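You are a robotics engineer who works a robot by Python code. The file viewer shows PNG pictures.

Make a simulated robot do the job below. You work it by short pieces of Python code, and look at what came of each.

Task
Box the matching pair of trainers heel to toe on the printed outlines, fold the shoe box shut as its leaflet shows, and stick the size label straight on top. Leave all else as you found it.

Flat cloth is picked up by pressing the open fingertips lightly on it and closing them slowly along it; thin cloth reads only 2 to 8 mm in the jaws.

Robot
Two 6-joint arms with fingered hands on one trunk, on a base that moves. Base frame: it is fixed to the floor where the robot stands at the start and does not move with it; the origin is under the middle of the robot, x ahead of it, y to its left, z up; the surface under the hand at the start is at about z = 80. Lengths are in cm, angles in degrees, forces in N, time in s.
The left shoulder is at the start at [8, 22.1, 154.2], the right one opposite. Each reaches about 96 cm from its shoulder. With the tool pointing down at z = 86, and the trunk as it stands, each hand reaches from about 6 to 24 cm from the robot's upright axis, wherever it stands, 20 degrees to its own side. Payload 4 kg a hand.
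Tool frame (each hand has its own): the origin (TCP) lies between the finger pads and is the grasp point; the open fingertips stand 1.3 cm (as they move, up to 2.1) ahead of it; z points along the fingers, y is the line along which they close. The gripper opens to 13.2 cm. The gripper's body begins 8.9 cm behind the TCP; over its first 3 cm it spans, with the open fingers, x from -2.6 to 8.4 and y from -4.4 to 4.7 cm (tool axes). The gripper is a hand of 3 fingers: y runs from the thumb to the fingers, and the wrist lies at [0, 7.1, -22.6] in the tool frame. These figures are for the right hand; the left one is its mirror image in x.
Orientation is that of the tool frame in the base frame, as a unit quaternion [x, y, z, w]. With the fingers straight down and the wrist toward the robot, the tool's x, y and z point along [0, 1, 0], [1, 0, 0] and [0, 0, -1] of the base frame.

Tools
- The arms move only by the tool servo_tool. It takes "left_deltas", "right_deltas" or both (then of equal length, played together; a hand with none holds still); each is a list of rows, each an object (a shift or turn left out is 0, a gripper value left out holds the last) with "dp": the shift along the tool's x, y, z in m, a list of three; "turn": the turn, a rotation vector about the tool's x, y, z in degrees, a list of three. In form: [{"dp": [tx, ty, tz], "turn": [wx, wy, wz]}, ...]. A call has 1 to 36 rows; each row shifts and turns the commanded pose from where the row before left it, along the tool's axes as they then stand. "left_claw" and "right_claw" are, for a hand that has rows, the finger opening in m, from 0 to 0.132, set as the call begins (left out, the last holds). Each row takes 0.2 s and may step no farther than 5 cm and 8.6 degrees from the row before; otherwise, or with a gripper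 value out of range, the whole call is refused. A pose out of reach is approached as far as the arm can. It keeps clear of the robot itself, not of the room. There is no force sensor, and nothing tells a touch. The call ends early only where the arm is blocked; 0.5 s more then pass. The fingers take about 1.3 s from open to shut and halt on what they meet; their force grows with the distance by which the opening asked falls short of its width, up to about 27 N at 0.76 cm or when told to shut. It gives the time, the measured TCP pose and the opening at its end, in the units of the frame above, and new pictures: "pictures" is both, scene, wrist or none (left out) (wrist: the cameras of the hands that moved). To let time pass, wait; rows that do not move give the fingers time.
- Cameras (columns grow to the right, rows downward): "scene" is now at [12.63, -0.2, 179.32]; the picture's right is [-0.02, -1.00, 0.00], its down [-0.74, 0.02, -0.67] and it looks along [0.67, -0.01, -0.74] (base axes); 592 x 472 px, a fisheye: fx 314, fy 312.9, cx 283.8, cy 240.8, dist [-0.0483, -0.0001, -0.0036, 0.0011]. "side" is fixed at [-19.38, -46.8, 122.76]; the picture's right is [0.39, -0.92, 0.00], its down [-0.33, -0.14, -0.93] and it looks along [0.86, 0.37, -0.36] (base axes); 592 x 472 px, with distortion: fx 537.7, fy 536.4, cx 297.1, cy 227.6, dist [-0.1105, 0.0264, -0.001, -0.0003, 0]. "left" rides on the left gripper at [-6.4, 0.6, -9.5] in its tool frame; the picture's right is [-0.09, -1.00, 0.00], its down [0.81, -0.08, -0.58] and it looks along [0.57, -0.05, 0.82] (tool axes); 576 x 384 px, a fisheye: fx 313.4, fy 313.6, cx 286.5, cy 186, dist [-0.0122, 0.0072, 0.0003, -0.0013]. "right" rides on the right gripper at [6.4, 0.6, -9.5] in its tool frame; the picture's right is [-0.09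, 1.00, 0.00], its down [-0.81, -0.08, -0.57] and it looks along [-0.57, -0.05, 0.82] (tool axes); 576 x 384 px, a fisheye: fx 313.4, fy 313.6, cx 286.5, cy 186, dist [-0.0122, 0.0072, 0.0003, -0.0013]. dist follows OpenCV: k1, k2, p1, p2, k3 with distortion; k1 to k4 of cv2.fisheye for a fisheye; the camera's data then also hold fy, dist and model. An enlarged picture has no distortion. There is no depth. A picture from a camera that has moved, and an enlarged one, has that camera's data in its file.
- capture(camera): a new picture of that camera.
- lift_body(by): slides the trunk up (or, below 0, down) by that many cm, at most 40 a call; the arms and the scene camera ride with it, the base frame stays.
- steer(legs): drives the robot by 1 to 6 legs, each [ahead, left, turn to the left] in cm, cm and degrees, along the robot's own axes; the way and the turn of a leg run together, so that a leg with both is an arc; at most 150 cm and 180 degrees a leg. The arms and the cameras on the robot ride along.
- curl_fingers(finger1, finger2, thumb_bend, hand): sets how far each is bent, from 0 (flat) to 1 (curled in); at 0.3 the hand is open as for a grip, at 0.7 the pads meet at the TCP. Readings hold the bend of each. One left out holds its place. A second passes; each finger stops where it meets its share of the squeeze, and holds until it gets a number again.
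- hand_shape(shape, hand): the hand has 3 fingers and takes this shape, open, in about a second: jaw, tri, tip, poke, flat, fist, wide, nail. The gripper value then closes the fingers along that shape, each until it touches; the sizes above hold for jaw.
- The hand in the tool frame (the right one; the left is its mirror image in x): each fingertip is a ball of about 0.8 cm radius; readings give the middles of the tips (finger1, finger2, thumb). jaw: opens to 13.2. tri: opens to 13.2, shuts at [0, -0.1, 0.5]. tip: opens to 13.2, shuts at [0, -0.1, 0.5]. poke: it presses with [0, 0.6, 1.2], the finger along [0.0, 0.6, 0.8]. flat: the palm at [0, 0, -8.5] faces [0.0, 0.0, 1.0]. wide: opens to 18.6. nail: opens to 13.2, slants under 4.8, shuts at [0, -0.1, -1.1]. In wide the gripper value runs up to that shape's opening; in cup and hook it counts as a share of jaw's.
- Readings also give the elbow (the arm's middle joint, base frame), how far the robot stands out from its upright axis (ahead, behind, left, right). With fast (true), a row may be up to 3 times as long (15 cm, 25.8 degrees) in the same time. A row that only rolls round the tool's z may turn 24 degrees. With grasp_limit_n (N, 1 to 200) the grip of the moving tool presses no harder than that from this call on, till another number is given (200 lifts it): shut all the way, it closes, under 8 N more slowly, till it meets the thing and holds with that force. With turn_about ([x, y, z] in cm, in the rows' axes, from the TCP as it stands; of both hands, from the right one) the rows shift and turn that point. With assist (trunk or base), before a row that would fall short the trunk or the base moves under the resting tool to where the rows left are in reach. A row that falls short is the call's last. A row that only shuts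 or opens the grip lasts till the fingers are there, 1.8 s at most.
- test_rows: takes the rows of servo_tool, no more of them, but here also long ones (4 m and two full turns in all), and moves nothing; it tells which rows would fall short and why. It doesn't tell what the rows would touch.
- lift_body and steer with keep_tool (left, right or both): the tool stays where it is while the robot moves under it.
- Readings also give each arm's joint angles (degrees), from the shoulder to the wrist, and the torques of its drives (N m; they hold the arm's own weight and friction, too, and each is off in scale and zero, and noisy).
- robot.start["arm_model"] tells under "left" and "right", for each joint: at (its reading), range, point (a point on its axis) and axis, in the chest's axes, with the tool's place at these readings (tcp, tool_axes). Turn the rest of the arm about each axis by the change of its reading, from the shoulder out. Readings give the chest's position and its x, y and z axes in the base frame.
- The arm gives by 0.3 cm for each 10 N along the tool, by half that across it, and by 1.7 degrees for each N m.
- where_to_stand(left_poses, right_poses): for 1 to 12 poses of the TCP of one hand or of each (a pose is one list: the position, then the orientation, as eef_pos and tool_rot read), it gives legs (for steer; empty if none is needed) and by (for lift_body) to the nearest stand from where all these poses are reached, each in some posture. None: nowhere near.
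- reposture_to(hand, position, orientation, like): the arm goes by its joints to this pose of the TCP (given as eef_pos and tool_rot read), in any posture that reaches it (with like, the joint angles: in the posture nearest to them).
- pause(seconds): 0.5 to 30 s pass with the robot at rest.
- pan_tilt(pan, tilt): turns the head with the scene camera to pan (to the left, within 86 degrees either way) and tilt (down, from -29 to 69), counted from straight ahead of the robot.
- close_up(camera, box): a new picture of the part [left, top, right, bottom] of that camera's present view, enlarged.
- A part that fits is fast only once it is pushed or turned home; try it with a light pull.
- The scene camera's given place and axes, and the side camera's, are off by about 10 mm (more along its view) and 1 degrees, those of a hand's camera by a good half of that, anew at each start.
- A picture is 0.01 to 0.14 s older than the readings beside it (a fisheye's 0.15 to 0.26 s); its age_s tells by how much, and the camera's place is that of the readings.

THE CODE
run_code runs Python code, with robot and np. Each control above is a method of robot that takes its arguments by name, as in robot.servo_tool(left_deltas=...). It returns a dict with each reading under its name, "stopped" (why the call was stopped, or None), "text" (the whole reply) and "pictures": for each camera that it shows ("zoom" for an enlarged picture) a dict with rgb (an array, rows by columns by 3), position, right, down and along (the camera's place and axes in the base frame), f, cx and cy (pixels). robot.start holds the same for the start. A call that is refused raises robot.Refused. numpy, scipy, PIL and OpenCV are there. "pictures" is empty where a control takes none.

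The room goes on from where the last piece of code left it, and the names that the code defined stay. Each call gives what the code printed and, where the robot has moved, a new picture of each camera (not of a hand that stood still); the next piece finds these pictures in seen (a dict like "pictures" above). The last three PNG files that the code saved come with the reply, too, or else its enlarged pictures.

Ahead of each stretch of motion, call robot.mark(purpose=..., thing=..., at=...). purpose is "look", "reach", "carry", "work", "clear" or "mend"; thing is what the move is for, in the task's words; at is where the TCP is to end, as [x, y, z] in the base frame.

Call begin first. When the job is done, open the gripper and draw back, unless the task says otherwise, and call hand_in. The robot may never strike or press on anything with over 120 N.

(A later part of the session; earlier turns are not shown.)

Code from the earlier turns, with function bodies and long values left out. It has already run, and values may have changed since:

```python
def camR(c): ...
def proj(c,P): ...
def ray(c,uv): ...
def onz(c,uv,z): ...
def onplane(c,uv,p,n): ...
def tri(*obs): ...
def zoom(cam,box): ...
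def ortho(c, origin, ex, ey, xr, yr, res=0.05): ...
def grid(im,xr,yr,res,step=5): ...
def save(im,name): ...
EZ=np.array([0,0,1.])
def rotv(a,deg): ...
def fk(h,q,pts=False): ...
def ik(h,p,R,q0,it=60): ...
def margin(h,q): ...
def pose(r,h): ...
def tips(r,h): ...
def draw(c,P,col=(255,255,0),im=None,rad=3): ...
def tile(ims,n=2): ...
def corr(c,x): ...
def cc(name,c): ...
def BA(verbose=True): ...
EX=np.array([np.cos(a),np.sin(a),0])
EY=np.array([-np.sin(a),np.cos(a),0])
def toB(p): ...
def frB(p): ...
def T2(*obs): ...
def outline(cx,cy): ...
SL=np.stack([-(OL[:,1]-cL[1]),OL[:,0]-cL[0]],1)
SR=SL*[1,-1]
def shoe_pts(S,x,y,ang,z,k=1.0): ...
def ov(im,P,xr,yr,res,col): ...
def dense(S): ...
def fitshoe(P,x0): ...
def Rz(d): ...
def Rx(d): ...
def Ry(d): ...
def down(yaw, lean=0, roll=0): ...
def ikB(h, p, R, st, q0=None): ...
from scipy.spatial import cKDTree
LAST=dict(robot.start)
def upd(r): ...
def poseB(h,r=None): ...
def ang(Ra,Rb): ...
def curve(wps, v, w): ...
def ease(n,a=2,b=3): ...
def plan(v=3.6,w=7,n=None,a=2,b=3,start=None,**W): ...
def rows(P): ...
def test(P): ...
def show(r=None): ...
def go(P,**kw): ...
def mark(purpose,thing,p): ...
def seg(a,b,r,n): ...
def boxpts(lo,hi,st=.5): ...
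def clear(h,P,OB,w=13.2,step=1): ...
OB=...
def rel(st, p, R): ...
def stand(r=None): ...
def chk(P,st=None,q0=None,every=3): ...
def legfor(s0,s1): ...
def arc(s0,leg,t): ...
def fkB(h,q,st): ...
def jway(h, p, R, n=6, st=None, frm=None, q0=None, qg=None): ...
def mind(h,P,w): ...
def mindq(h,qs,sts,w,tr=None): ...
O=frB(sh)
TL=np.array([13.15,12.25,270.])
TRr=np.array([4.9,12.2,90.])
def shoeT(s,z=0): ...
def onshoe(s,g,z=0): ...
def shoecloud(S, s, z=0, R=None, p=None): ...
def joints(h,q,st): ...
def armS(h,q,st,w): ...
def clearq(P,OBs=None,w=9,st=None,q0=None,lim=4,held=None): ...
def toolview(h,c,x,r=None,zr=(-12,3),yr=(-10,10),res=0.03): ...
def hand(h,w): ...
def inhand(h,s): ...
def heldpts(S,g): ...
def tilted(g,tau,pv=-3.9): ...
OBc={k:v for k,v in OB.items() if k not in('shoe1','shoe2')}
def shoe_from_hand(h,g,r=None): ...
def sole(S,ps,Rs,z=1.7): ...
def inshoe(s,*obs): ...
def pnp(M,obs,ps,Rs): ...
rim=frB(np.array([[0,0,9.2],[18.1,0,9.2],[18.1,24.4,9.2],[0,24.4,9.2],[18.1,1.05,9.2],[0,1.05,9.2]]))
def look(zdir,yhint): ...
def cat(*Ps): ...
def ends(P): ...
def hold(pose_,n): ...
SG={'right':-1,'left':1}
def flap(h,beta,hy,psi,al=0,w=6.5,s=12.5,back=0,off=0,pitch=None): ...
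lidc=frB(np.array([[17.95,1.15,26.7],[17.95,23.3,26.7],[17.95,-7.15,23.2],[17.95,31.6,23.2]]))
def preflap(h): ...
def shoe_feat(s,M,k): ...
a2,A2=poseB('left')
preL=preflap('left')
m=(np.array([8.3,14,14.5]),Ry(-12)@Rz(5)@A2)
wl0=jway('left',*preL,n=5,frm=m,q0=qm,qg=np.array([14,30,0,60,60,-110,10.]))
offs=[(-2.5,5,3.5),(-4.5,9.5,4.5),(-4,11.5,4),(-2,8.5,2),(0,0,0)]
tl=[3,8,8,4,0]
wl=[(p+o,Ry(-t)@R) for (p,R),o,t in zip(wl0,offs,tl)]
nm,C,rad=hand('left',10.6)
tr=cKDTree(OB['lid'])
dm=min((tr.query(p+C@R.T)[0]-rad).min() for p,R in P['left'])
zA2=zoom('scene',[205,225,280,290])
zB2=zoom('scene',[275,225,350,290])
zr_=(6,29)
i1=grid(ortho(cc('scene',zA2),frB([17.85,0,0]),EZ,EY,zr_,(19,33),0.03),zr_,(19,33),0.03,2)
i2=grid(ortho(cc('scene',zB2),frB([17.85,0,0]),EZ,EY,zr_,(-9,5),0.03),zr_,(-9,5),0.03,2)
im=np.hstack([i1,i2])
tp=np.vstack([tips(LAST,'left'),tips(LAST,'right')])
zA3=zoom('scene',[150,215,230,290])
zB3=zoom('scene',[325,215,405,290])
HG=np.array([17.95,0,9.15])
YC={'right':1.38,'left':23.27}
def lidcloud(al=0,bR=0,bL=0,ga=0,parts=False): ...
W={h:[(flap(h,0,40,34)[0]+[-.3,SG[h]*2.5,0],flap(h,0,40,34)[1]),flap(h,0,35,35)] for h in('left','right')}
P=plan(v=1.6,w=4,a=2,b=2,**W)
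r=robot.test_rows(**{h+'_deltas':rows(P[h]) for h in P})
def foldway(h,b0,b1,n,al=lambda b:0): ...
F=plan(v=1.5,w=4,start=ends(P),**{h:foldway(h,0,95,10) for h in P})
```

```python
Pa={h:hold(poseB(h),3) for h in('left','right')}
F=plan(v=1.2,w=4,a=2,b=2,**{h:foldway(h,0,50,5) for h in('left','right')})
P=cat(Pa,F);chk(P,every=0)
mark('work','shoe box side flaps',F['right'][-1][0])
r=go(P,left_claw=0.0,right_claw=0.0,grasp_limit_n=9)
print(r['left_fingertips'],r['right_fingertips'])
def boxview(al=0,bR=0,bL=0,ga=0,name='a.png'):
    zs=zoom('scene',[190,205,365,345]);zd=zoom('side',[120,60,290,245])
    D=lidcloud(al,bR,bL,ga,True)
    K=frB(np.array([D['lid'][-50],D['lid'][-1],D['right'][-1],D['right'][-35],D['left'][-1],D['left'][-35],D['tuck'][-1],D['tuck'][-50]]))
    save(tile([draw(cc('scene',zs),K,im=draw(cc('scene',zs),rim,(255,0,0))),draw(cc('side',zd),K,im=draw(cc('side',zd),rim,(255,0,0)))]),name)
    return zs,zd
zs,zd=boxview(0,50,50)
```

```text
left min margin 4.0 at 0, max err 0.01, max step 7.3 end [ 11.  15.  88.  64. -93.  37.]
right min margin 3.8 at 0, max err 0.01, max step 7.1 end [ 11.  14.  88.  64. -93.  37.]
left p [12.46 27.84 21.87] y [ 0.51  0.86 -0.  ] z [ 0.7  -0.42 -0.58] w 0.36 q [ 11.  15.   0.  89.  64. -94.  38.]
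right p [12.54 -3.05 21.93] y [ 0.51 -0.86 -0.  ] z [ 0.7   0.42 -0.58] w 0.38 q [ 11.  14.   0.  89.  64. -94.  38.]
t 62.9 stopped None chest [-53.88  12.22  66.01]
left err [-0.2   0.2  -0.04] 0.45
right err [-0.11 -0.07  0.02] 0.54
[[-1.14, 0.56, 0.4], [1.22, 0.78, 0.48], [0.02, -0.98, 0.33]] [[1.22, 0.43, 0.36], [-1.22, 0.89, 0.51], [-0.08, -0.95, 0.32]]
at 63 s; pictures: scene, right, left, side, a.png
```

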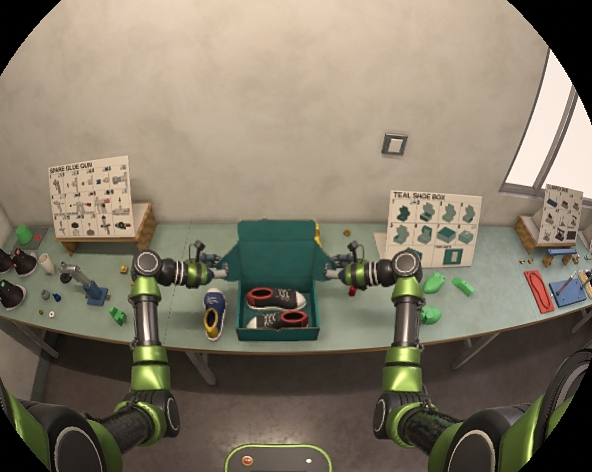

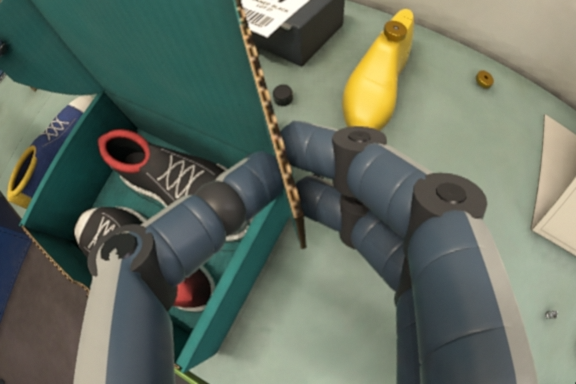

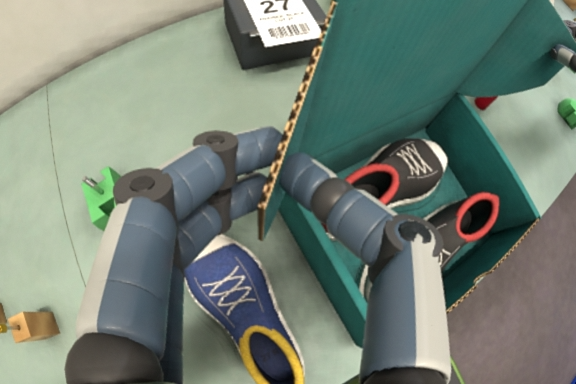

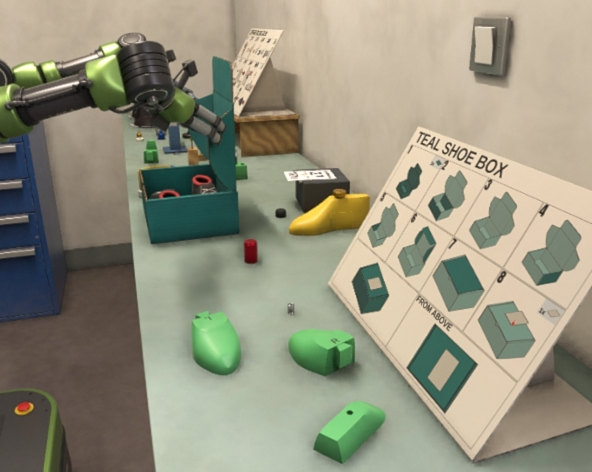

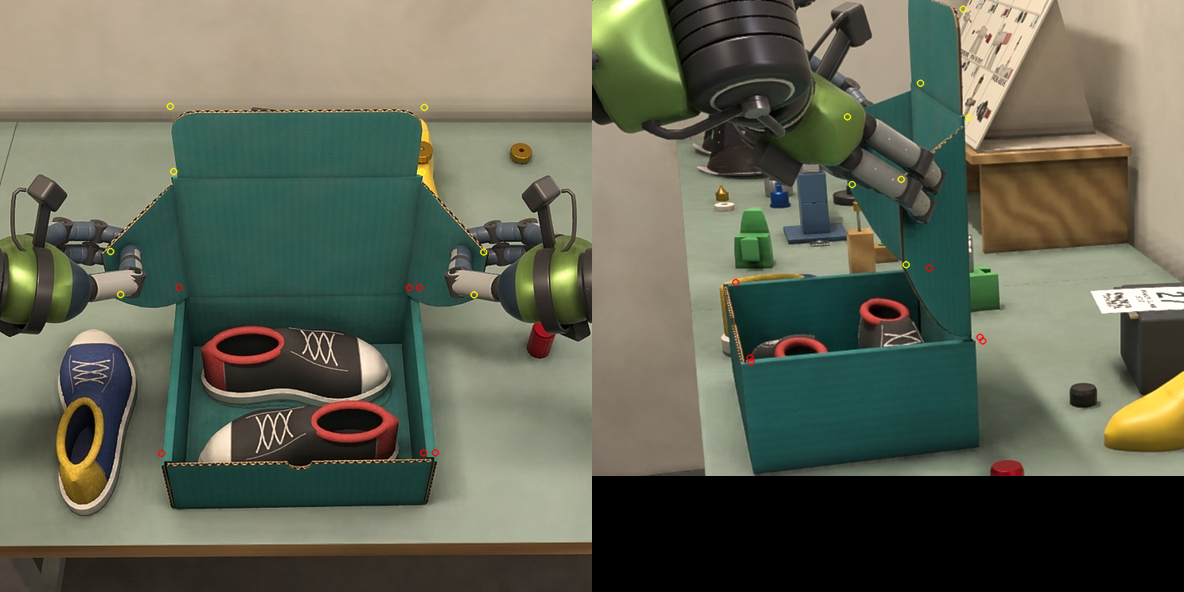

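```python
zs1=zoom('scene',[225,270,330,345]);zs2=zoom('scene',[205,225,280,290]);zs3=zoom('scene',[275,225,350,290])
save(draw(cc('scene',zs1),rim,(255,0,0)),'a.png');save(tile([zs2['rgb'],zs3['rgb']]),'b.png')
xr=(-4,20);yr=(-2,27)
save(grid(ortho(cc('scene',zs1),O+[0,0,9.15],EX,EY,xr,yr,0.03),xr,yr,0.03,2),'c.png')
for h in('left','right'): print(h,toB(tips(LAST,h)))
```

```text
left [[13.59 27.82 22.57]
 [12.58 28.67 20.6 ]
 [12.18 26.86 21.67]]
right [[13.62 -2.92 22.71]
 [12.74 -3.96 20.64]
 [12.24 -2.13 21.68]]
at 63 s; pictures: a.png, b.png, c.png
```

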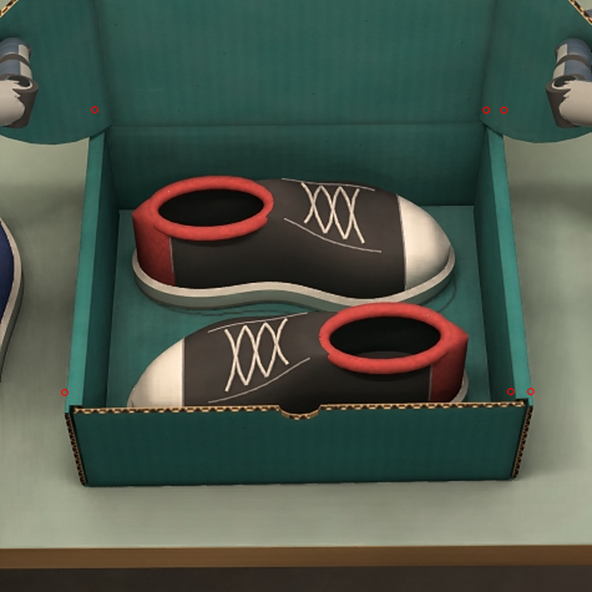

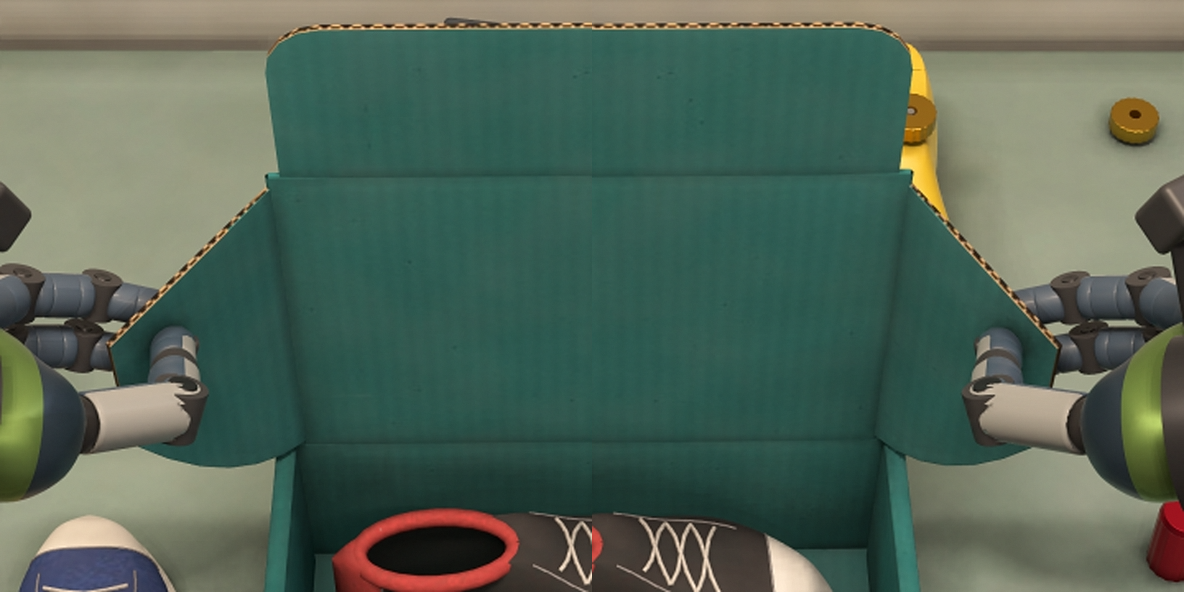

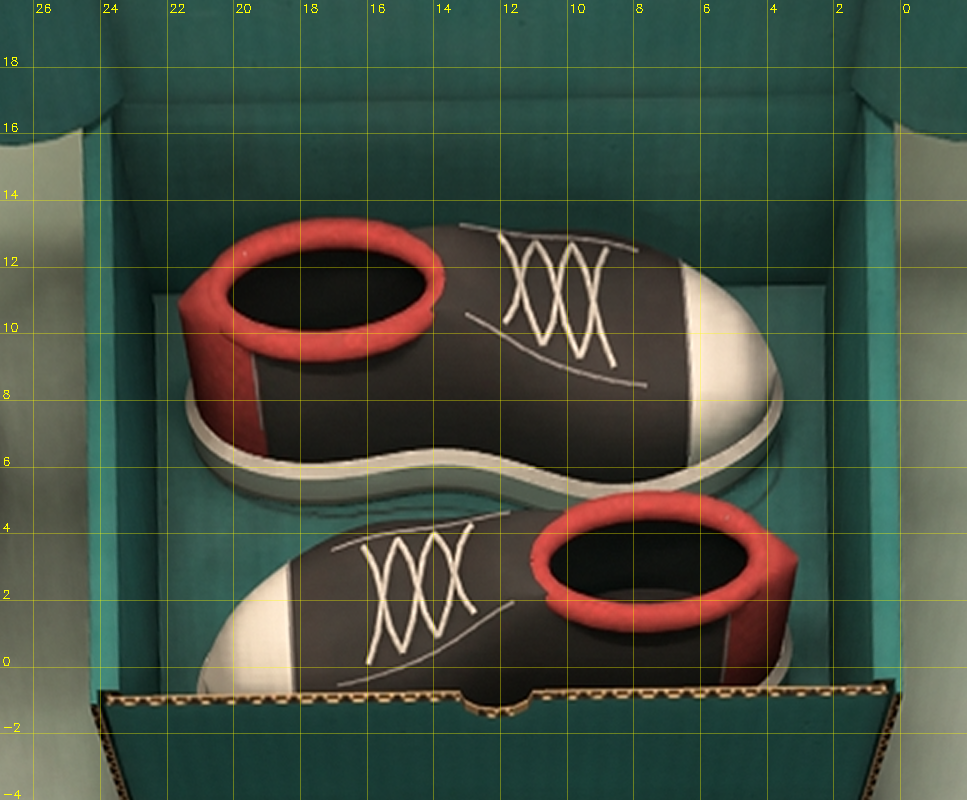

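```python
BX=np.array([-.88,-.02,.75]);BC=np.array([9.05,12.33,0])
def bxp(P): return (np.array(P,float)-BC)@Rz(BX[2]).T+BC+[BX[0],BX[1],0]
def bx(pr): return bxp(pr[0]),Rz(BX[2])@pr[1]
rim0=toB(rim)
def boxview(al=0,bR=0,bL=0,ga=0,name='a.png',sb=[190,205,365,345],db=[120,60,290,245]):
    zs=zoom('scene',sb);zd=zoom('side',db)
    D=lidcloud(al,bR,bL,ga,True);rm=frB(bxp(rim0))
    K=frB(bxp(np.array([D['lid'][-50],D['lid'][-1],D['right'][-1],D['right'][-35],D['left'][-1],D['left'][-35],D['tuck'][-1],D['tuck'][-50]])))
    save(tile([draw(cc('scene',zs),K,im=draw(cc('scene',zs),rm,(255,0,0))),draw(cc('side',zd),K,im=draw(cc('side',zd),rm,(255,0,0)))]),name)
    return zs,zd
WW={'right':6.2,'left':6.1}
for h in WW: print(h,bx(flap(h,46,58,35,w=WW[h]))[0],poseB(h)[0])
W={h:[bx(flap(h,b,np.interp(b,[46,96],[59,93]),35,w=WW[h])) for b in np.linspace(46,96,6)[1:]] for h in WW}
P=plan(v=1.1,w=4,a=2,b=2,**W);chk(P,every=0);clearq(P,{},w=.4)
mark('work','shoe box side flaps',P['right'][-1][0])
r=go(P)
for h in('left','right'): print(h,toB(tips(LAST,h)))
zs,zd=boxview(0,96,96)
zs1=zoom('scene',[225,225,330,345]);save(zs1['rgb'],'b.png')
```

```text
right [12.5  -3.09 21.91] [12.54 -3.05 21.93]
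left [12.17 27.74 21.91] [12.46 27.84 21.87]
right min margin 21.6 at 0, max err 0.01, max step 4.9 end [ -8.   1. 105.  39. -55.  72.]
left min margin 21.5 at 0, max err 0.01, max step 5.2 end [ -9.   1. 105.  38. -53.  74.]
  clear right lid {'finger': (3.2, 0)}
  clear left lid {'finger': (3.2, 0)}
  arms apart (9.4, 'thumb', 'thumb', 11)
left p [10.72 22.73 21.8 ] y [-0.07  1.   -0.  ] z [ 0.82  0.06 -0.57] w 0.3 q [ -9.   1.   0. 106.  38. -53.  74.]
right p [10.76  2.02 21.88] y [-0.04 -1.   -0.01] z [ 0.82 -0.03 -0.57] w 0.4 q [ -8.   1.   0. 106.  40. -54.  71.]
t 65.6 stopped None chest [-53.92  12.15  66.08]
right err [ 0.09 -0.04 -0.03] 0.68
left err [ 0.22  0.1  -0.11] 0.39
left [[11.64 23.36 22.59]
 [10.37 23.29 20.51]
 [10.98 21.72 21.65]]
right [[11.71  1.35 22.65]
 [10.38  1.37 20.68]
 [11.02  2.98 21.64]]
at 66 s; pictures: scene, right, left, side, a.png, b.png
```

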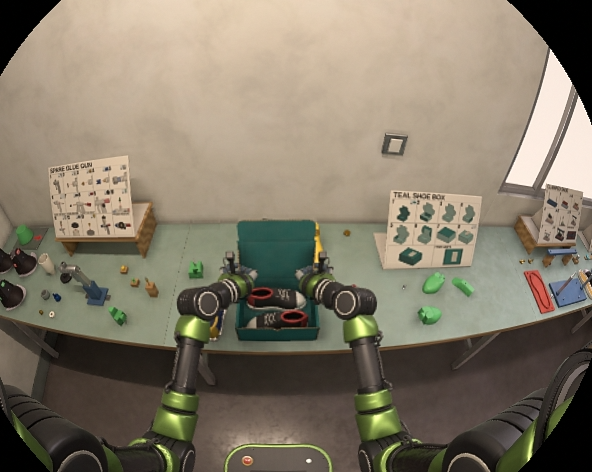

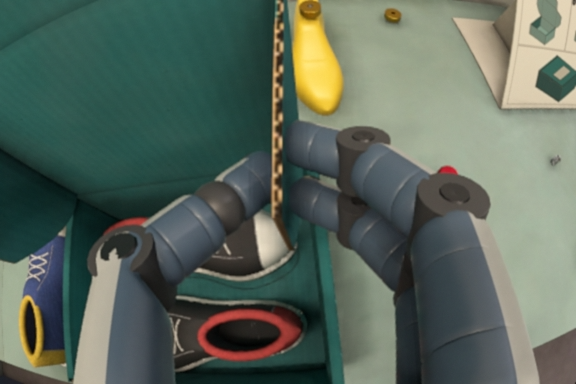

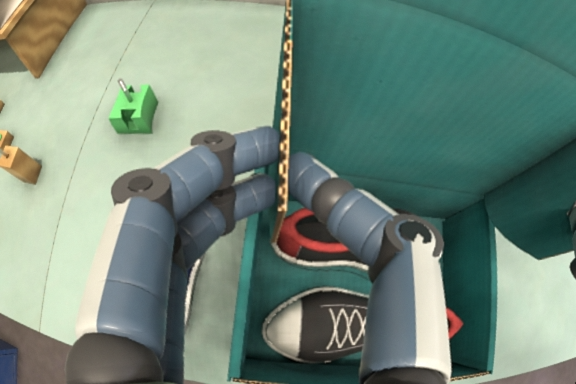

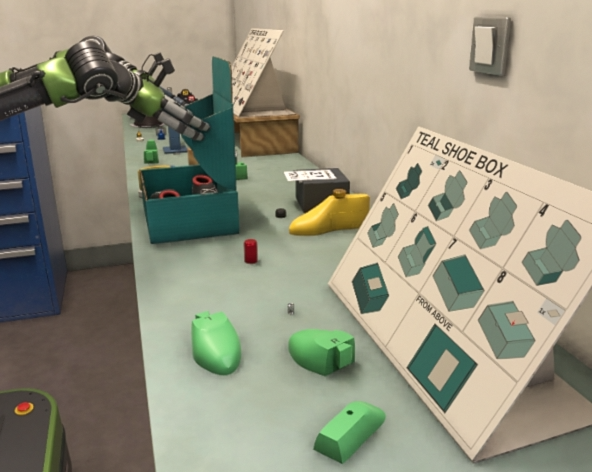

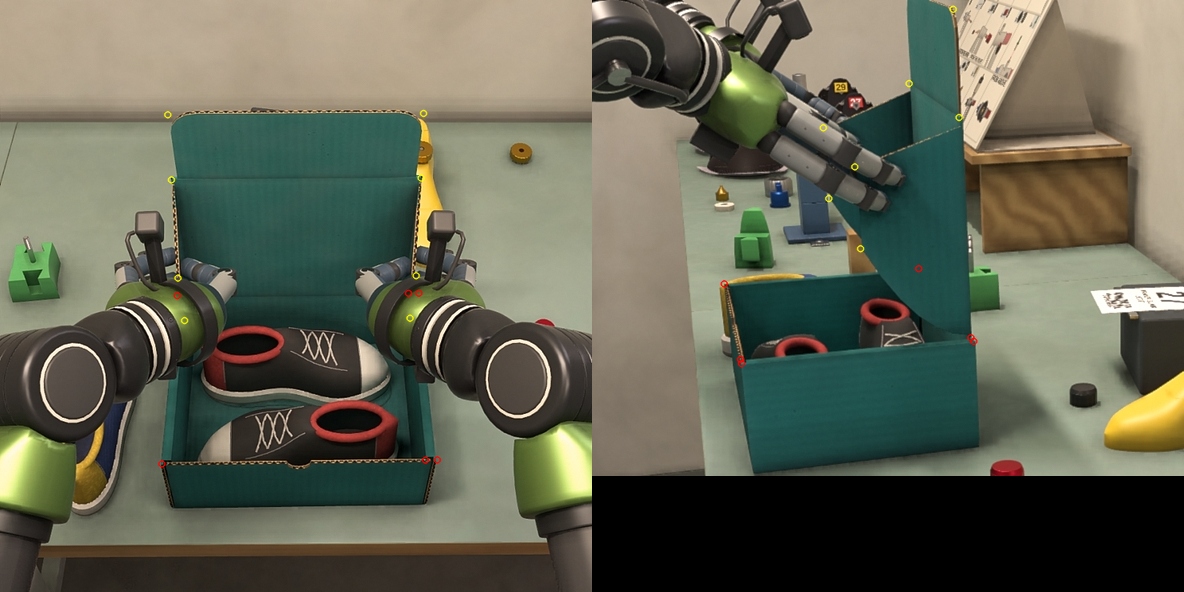

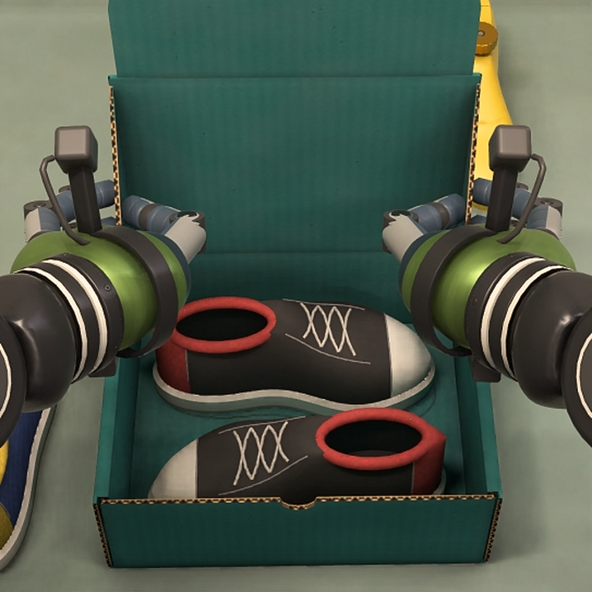

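```python
def tiltlid(pr,da,pitch=None):
    H=bxp(HG);A=Rz(BX[2])@Ry(-da)@Rz(-BX[2]);B=A if pitch is None else Rz(BX[2])@Ry(-pitch)@Rz(-BX[2])
    c=pr[0]+pr[1][:,2]*.45
    R=B@pr[1];return H+A@(c-H)-R[:,2]*.45,R
W={h:[tiltlid(poseB(h),a) for a in np.linspace(0,46,7)[1:]] for h in('left','right')}
P=plan(v=1.2,w=4,a=2,b=2,**W);chk(P)
OBn=dict(OBc);OBn['walls']=bxp(OB['walls']);del OBn['lid'];OBn['bench']=boxpts((-4.4,-40,-2.5),(10,60,0),1)
OBn['shoe1']=bxp(OBc['shoe1']);OBn['shoe2']=bxp(OBc['shoe2'])
clearq(P,OBn,w=.4);test(P);print(P['right'][-1])
```

```text
left min margin 19.7 at 14, max err 0.01, max step 17.5 end [-12.  -6.  67. 144. -46. -64.]
[[-9, 1, 105, 38, -53, 73], [-10, -4, 104, 44, -43, 62], [-11, -10, 100, 66, -29, 33], [-12, -11, 90, 109, -26, -17], [-12, -8, 74, 139, -39, -56]]
right min margin 22.8 at 14, max err 0.01, max step 16.0 end [-11.  -6.  67. 141. -48. -62.]
[[-8, 1, 105, 40, -54, 71], [-9, -4, 104, 47, -44, 59], [-10, -10, 100, 69, -31, 30], [-10, -11, 89, 107, -29, -17], [-11, -8, 74, 136, -42, -53]]
  clear left walls {'finger': (1.8, 14), 'thumb': (2.4, 14), 'body': (3.8, 14)}
  clear left blue {'finger': (3.5, 14)}
  clear right walls {'finger': (1.5, 14), 'thumb': (2.3, 14), 'body': (4.0, 14)}
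  arms apart (9.5, 'thumb', 'thumb', 0)
14 rows; every row is in reach
left fingertips at the last pose, as now bent (base frame): [[79.8, 31.8, 95.1], [80.2, 31.4, 92.7], [78.7, 30.6, 93.9]]
right fingertips at the last pose, as now bent (base frame): [[63.4, 17.3, 94.8], [63.7, 16.9, 92.5], [64.7, 18.2, 93.7]]
(array([ 3.57,  1.93, 13.36]), array([[-0.2 , -0.02,  0.98],
       [-0.04, -1.  , -0.03],
       [ 0.98, -0.04,  0.2 ]]))
at 66 s; pictures: scene, side
```

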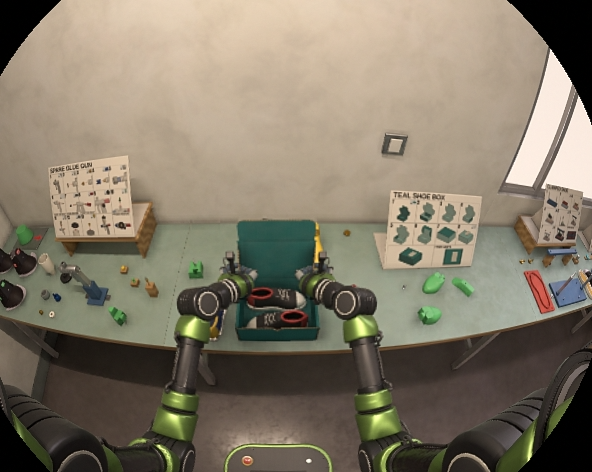

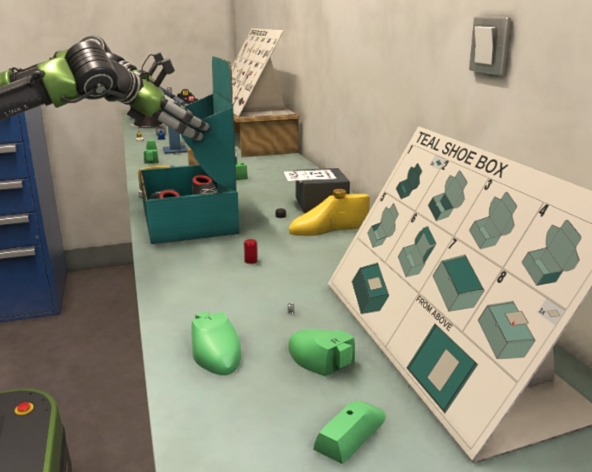

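```python
P=plan(v=1.0,w=3,a=2,b=2,**W)
mark('work','shoe box lid',P['right'][-1][0])
r=go(P)
for h in('left','right'): print(h,toB(tips(LAST,h)))
zs,zd=boxview(46,96,96,db=[100,90,270,255])
```

```text
left p [ 3.35 22.52 13.48] y [-0.05  1.   -0.04] z [0.98 0.05 0.19] w 0.32 q [-12.  -7.   0.  68. 144. -46. -63.]
right p [ 3.52  2.1  13.44] y [-0.02 -1.   -0.04] z [ 0.98 -0.03  0.2 ] w 0.46 q [-11.  -6.   0.  68. 141. -47. -61.]
t 69.9 stopped None chest [-54.02  12.08  66.06]
left err [-0.17 -0.11  0.01] 0.17
right err [-0.05  0.17  0.08] 0.28
left [[ 3.42 23.15 14.7 ]
 [ 4.03 23.09 12.33]
 [ 3.64 21.51 13.55]]
right [[ 3.63  1.42 14.65]
 [ 4.11  1.43 12.29]
 [ 3.87  3.17 13.57]]
at 70 s; pictures: scene, right, left, side, a.png
```

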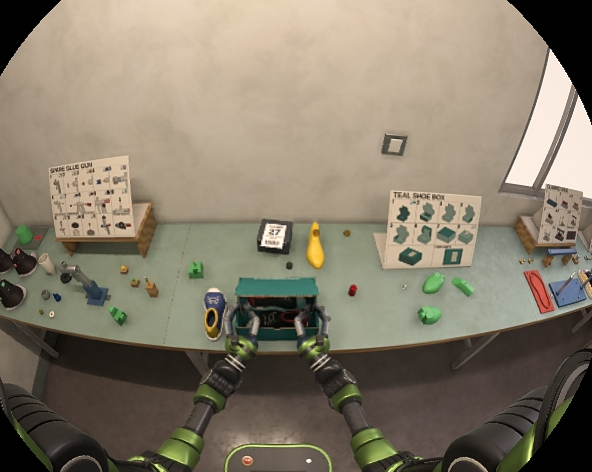

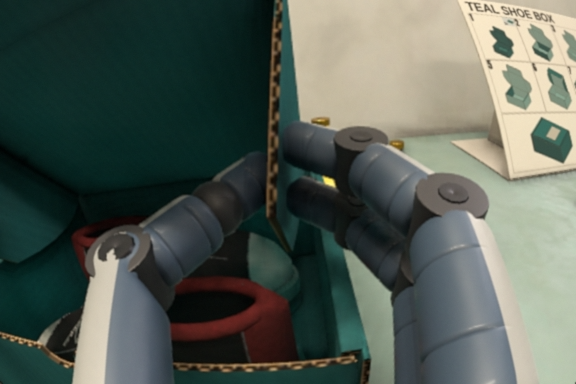

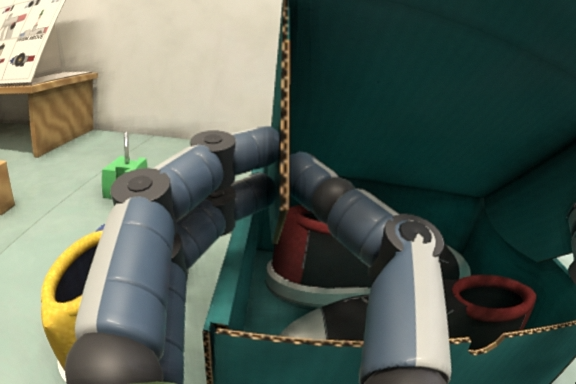

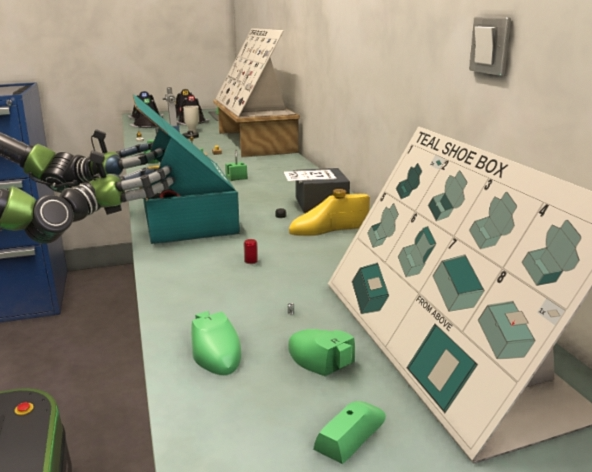

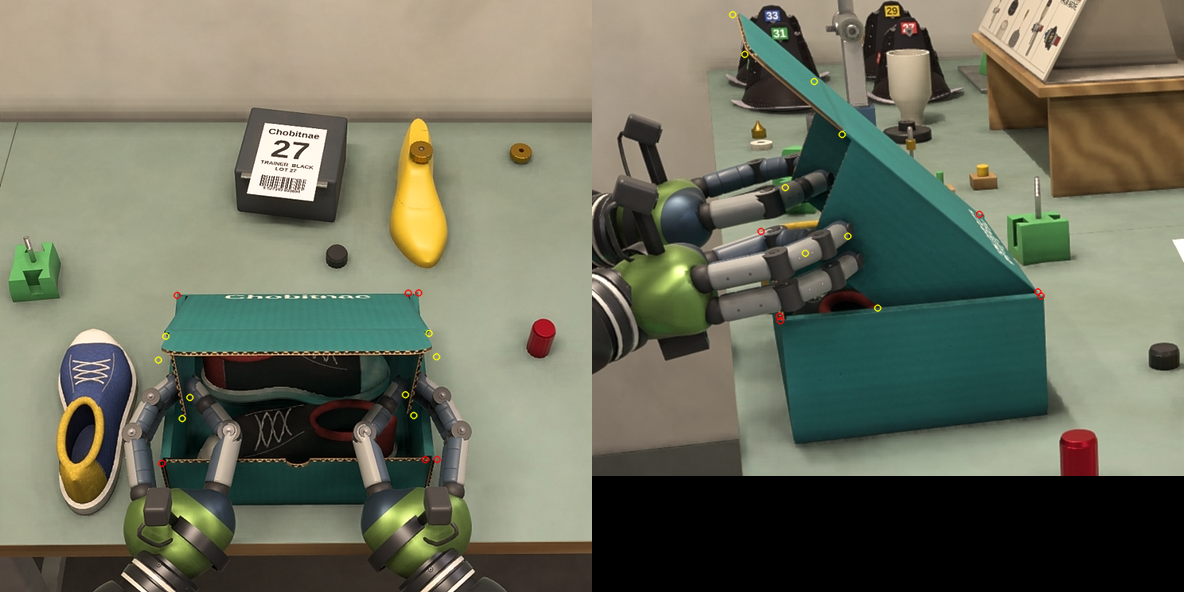

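```python
def tuckpose(al,ga,t,tilt,w,Y=11.5,gap=0):
    # TCP pose that lays the thumb's ball on the front flap, t from its crease
    u=Ry(-al)@[0,0,1.];K=HG+u*17.7+[0,Y,0];d=Ry(-al-ga)@[0,0,1.];n=Ry(-al-ga)@[1.,0,0]
    c=K+d*t+n*(.97+gap);R=down(0,-tilt)
    return bx((c-R@[0,-(w/2+.9),.4],R))
BX=np.array([-.8,0,.75]);AL=45
OBn['lid']=bxp(lidcloud(AL,92,96,0))
a1,A1=poseB('right')
t0=tuckpose(AL,0,5.5,56,4.6,gap=2.6)
print(t0[0])
mid=look((.95,.1,-.3),(0,-.7,.7))
P=plan(v=3,w=7.5,right=[(a1-A1[:,2]*3.5,A1),(a1+[-8,0,1.5],look((1,0,0),(0,-1,.15))),((-7,5,24),mid),((-2.5,10,31.5),down(0,-62)),t0])
P['left']=hold(poseB('left'),len(P['right'])-1)
qe=chk(P);clearq(P,OBn,w={'left':.4,'right':4.6});del P['left'];test(P)
T=[tuckpose(AL,g,t,tl,4.6) for g,t,tl in((20,5.5,55),(45,5.3,53),(70,5,49),(90,4.8,45),(106,4.6,42))]
F=plan(v=1.2,w=4,start=ends(P),right=T);F['left']=hold(poseB('left'),len(F['right'])-1);chk(F,q0=qe);clearq(F,{'lid':bxp(lidcloud(AL,92,96,0,True)['lid'])},w={'left':.4,'right':4.6},q0=qe)
```

```text
[ 4.74 11.45 30.96]
right min margin 0.1 at 20, max err 0.01, max step 22.9 end [ -30.   14.  114.   -8. -115.   25.]
[[-11, -6, 67, 141, -47, -62], [-14, -14, 75, 142, -44, -62], [-15, -27, 104, 86, -25, -11], [-17, -28, 123, 34, -43, 32], [-25, -22, 133, 12, -71, 43], [-33, -8, 134, -5, -99, 38], [-36, 3, 127, -14, -113, 29], [-31, 13, 116, -9, -115, 25]]
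left min margin 20.0 at 0, max err 0.00, max step 0.0 end [-12.  -6.  67. 144. -46. -63.]
[[-12, -6, 67, 144, -46, -63], [-12, -6, 67, 144, -46, -63], [-12, -6, 67, 144, -46, -63], [-12, -6, 67, 144, -46, -63], [-12, -6, 67, 144, -46, -63], [-12, -6, 67, 144, -46, -63], [-12, -6, 67, 144, -46, -63], [-12, -6, 67, 144, -46, -63]]
  clear right walls {'finger': (1.7, 2), 'thumb': (2.4, 1)}
  clear right lid {'finger': (1.7, 0), 'thumb': (0.4, 19)}
  clear left walls {'finger': (1.8, 22), 'thumb': (2.5, 22), 'body': (4.0, 22)}
  clear left blue {'finger': (3.5, 0)}
  clear left lid {'finger': (0.2, 22), 'thumb': (0.2, 0)}
  arms apart (8.2, 'thumb', 'thumb', 1)
22 rows; every row is in reach
right fingertips at the last pose, as now bent (base frame): [[73.2, 23.5, 111.3], [71.4, 21.9, 111.3], [71.6, 23.5, 110.0]]
right min margin 0.2 at 0, max err 0.01, max step 3.0 end [ -28.   14.  101.   -1. -114.   27.]
[[-30, 14, 114, -8, -115, 25], [-31, 11, 116, -8, -114, 26], [-32, 8, 116, -8, -112, 28], [-31, 9, 111, -5, -111, 28], [-28, 13, 103, -2, -113, 27]]
left min margin 20.0 at 0, max err 0.00, max step 0.0 end [-12.  -6.  67. 144. -46. -63.]
[[-12, -6, 67, 144, -46, -63], [-12, -6, 67, 144, -46, -63], [-12, -6, 67, 144, -46, -63], [-12, -6, 67, 144, -46, -63], [-12, -6, 67, 144, -46, -63]]
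  clear right lid {'finger': (0.7, 12), 'thumb': (3.8, 14)}
  arms apart (6.9, 'thumb', 'thumb', 14)
at 70 s; pictures: scene, side
```

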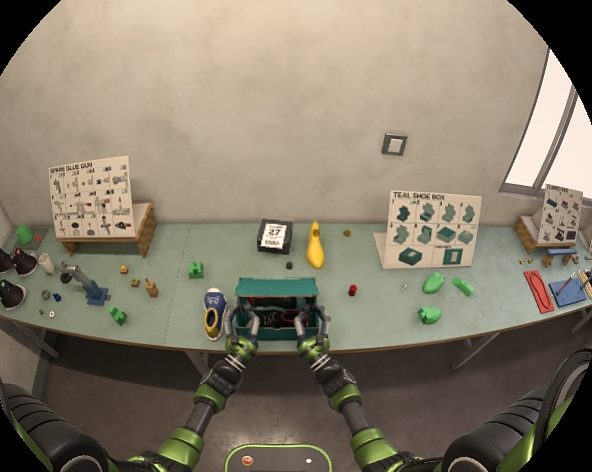

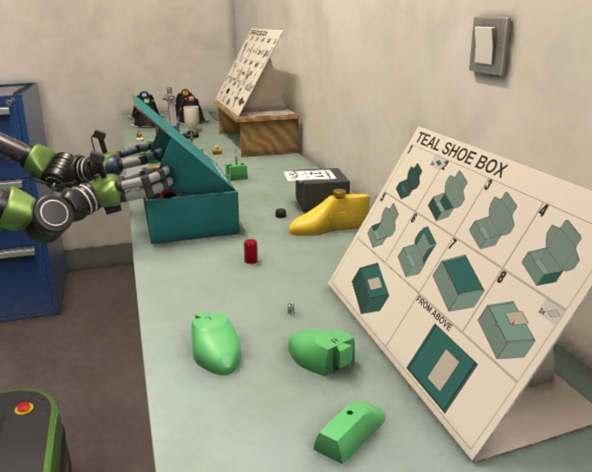

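```python
t0=tuckpose(AL,0,5.5,63,4.6,gap=3.0)
Pa={'right':hold((a1,A1),1)}
P=plan(v=3,w=7.5,right=[(a1-A1[:,2]*3.5,A1),(a1+[-8,0,1.5],look((1,0,0),(0,-1,.15))),((-7.5,5,24.5),look((.97,.1,-.2),(0,-.7,.7))),((-3.5,10,33),down(0,-70)),t0])
P=cat(Pa,P)
P['left']=hold(poseB('left'),len(P['right'])-1)
qe=chk(P,every=0);clearq(P,{'lid':OBn['lid']},w={'left':.4,'right':4.6});del P['left']
r=robot.test_rows(**{h+'_deltas':rows(P[h]) for h in P});print(len(P['right']),r['text'][:200])
if 'every row is in reach' in r['text']:
    mark('reach','shoe box front flap',t0[0])
    go(P,right_claw=0.046)
    zs,zd=boxview(45,90,96,db=[100,70,270,255])
    zl=zoom('left',[380,100,576,384]);save(zl['rgb'],'b.png')
```

```text
right min margin 7.3 at 21, max err 0.01, max step 21.9 end [ -32.   11.  117.  -12. -107.   25.]
left min margin 20.0 at 0, max err 0.00, max step 0.0 end [-12.  -6.  67. 144. -46. -63.]
  clear right lid {'finger': (1.7, 0), 'thumb': (0.6, 23)}
  clear left lid {'finger': (0.2, 23), 'thumb': (0.2, 0)}
  arms apart (8.2, 'thumb', 'thumb', 2)
24 every row is in reach
right fingertips at the last pose, as now bent (base frame): [[73.1, 23.6, 111.8], [71.3, 22.0, 111.9], [71.6, 23.4, 110.4]]
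left p [ 3.34 22.54 13.53] y [-0.04  1.   -0.04] z [0.98 0.05 0.2 ] w 0.32 q [-12.  -7.   0.  69. 144. -46. -63.]
right p [ 4.71 11.72 31.19] y [0.45 0.01 0.89] z [ 0.89  0.01 -0.45] w 4.6 q [ -32.   10.    0.  117.  -13. -107.   25.]
t 76.9 stopped None chest [-53.91  12.24  65.99]
right err [ 0.05  0.27 -0.2 ] 0.59
at 77 s; pictures: scene, right, side, a.png, b.png
```

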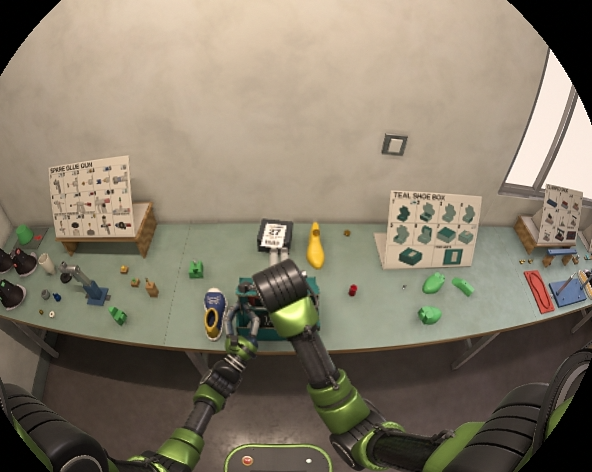

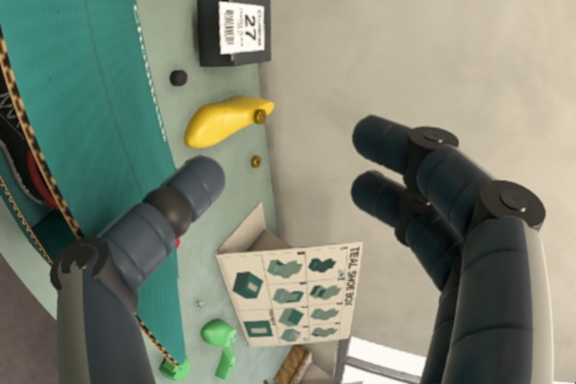

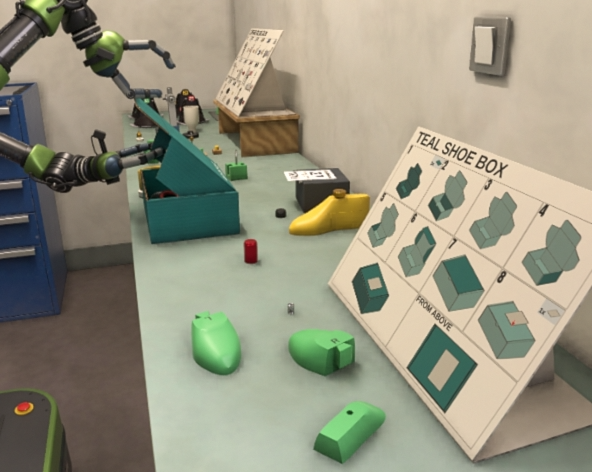

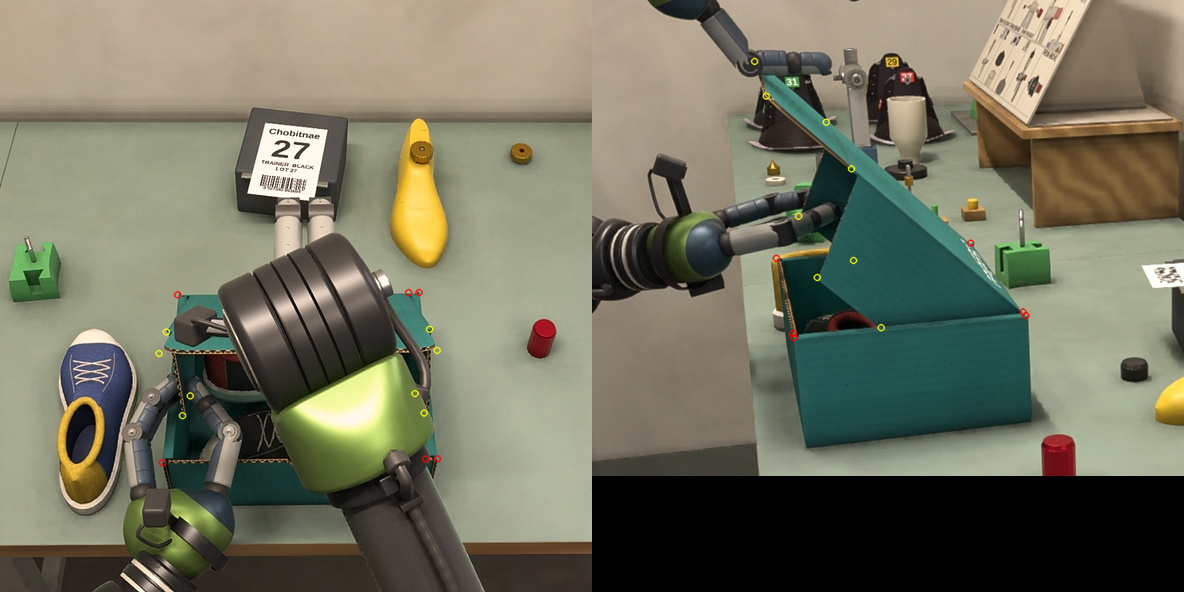

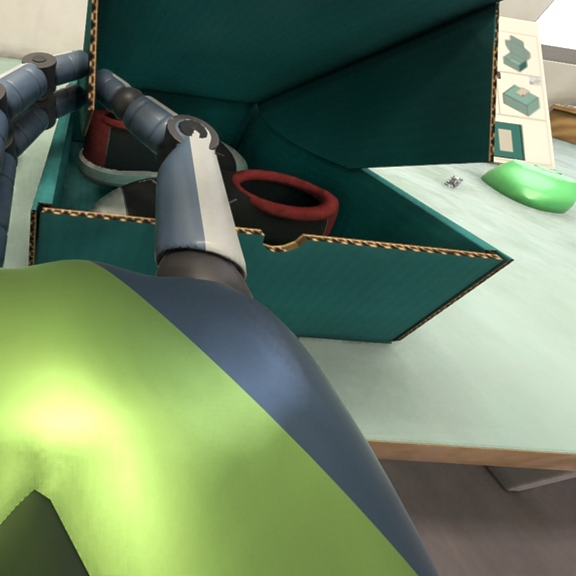

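```python
AL=44.3
T=[tuckpose(AL,g,t,tl,4.6) for g,t,tl in((20,5.5,62),(45,5.3,59),(70,5,55),(90,4.8,51),(106,4.6,48))]
F=plan(v=1.1,w=4,right=T);chk(F,every=0)
mark('work','shoe box front flap',T[-1][0])
r=go(F);print(toB(tips(LAST,'right')),toB(tips(LAST,'left')))
zs,zd=boxview(AL,90,96,106,db=[100,80,270,255])
```

```text
right min margin 6.5 at 14, max err 0.01, max step 2.6 end [ -29.   11.  105.   -4. -108.   27.]
left p [ 3.39 22.52 13.53] y [-0.04  1.   -0.04] z [0.98 0.05 0.19] w 0.33 q [-12.  -7.   0.  68. 143. -46. -63.]
right p [ 3.22 11.21 20.89] y [0.68 0.01 0.74] z [ 0.74  0.01 -0.68] w 4.98 q [ -29.   10.    0.  106.   -4. -109.   27.]
t 80.4 stopped None chest [-53.91  12.23  65.99]
right err [-0.31 -0.23 -0.06] 0.57
[[ 5.66 12.39 22.9 ]
 [ 5.72 10.08 22.82]
 [ 1.11 11.19 17.9 ]] [[ 3.4  23.03 14.75]
 [ 4.08 23.2  12.39]
 [ 3.68 21.52 13.6 ]]
at 80 s; pictures: scene, right, side, a.png
```

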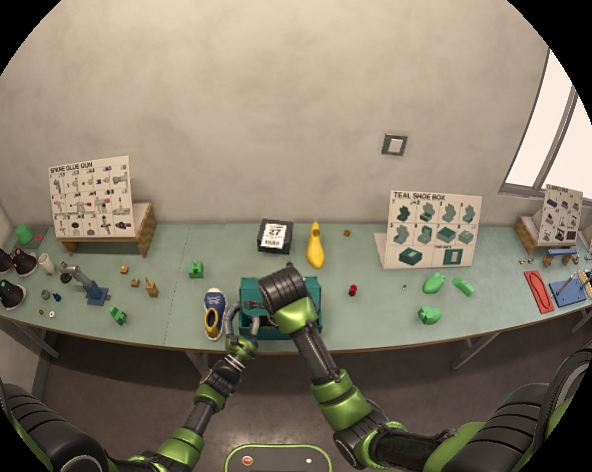

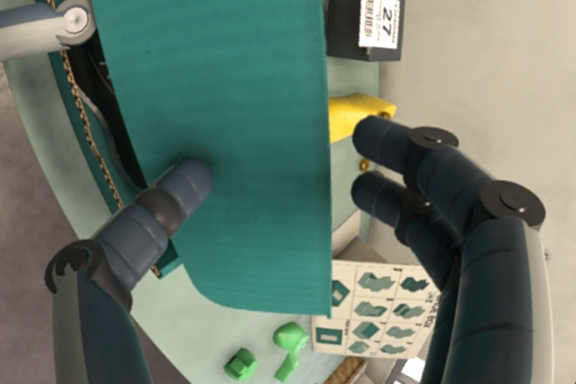

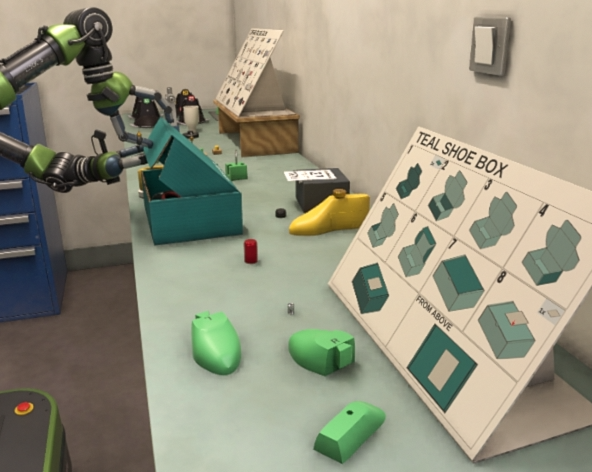

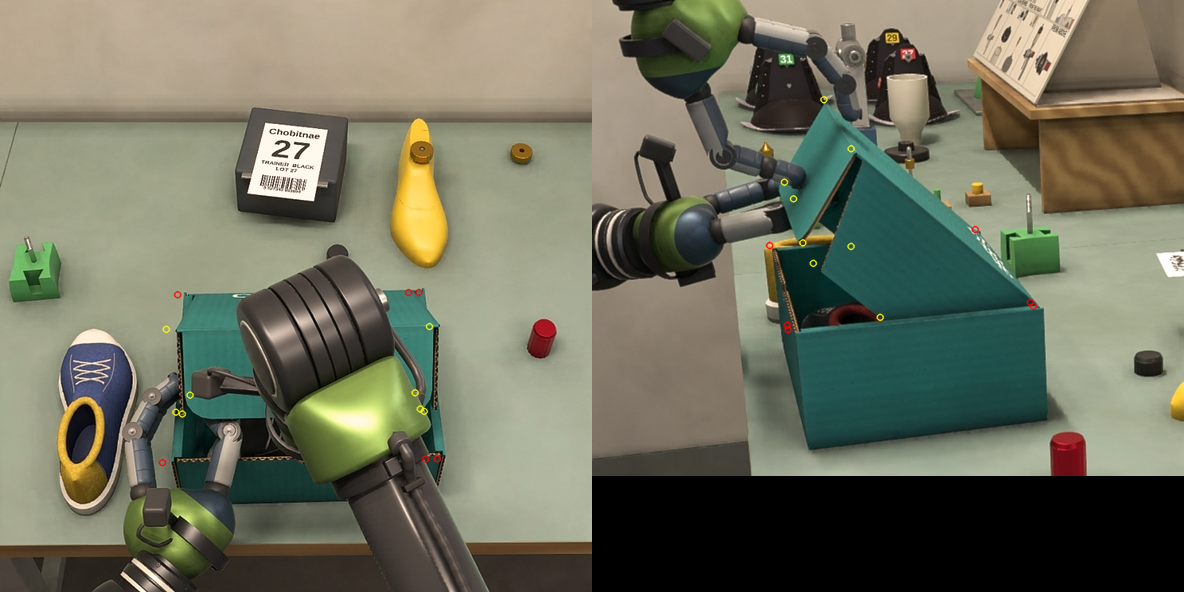

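```python
y1=zoom('scene',[228,270,335,345]);y2=zoom('side',[130,110,255,250])
save(tile([y1['rgb'],y2['rgb']]),'a.png')
y3=zoom('right',[0,100,360,384]);y4=zoom('left',[150,0,576,384]);save(tile([y3['rgb'],y4['rgb']]),'b.png')
```

```text
at 80 s; pictures: a.png, b.png
```

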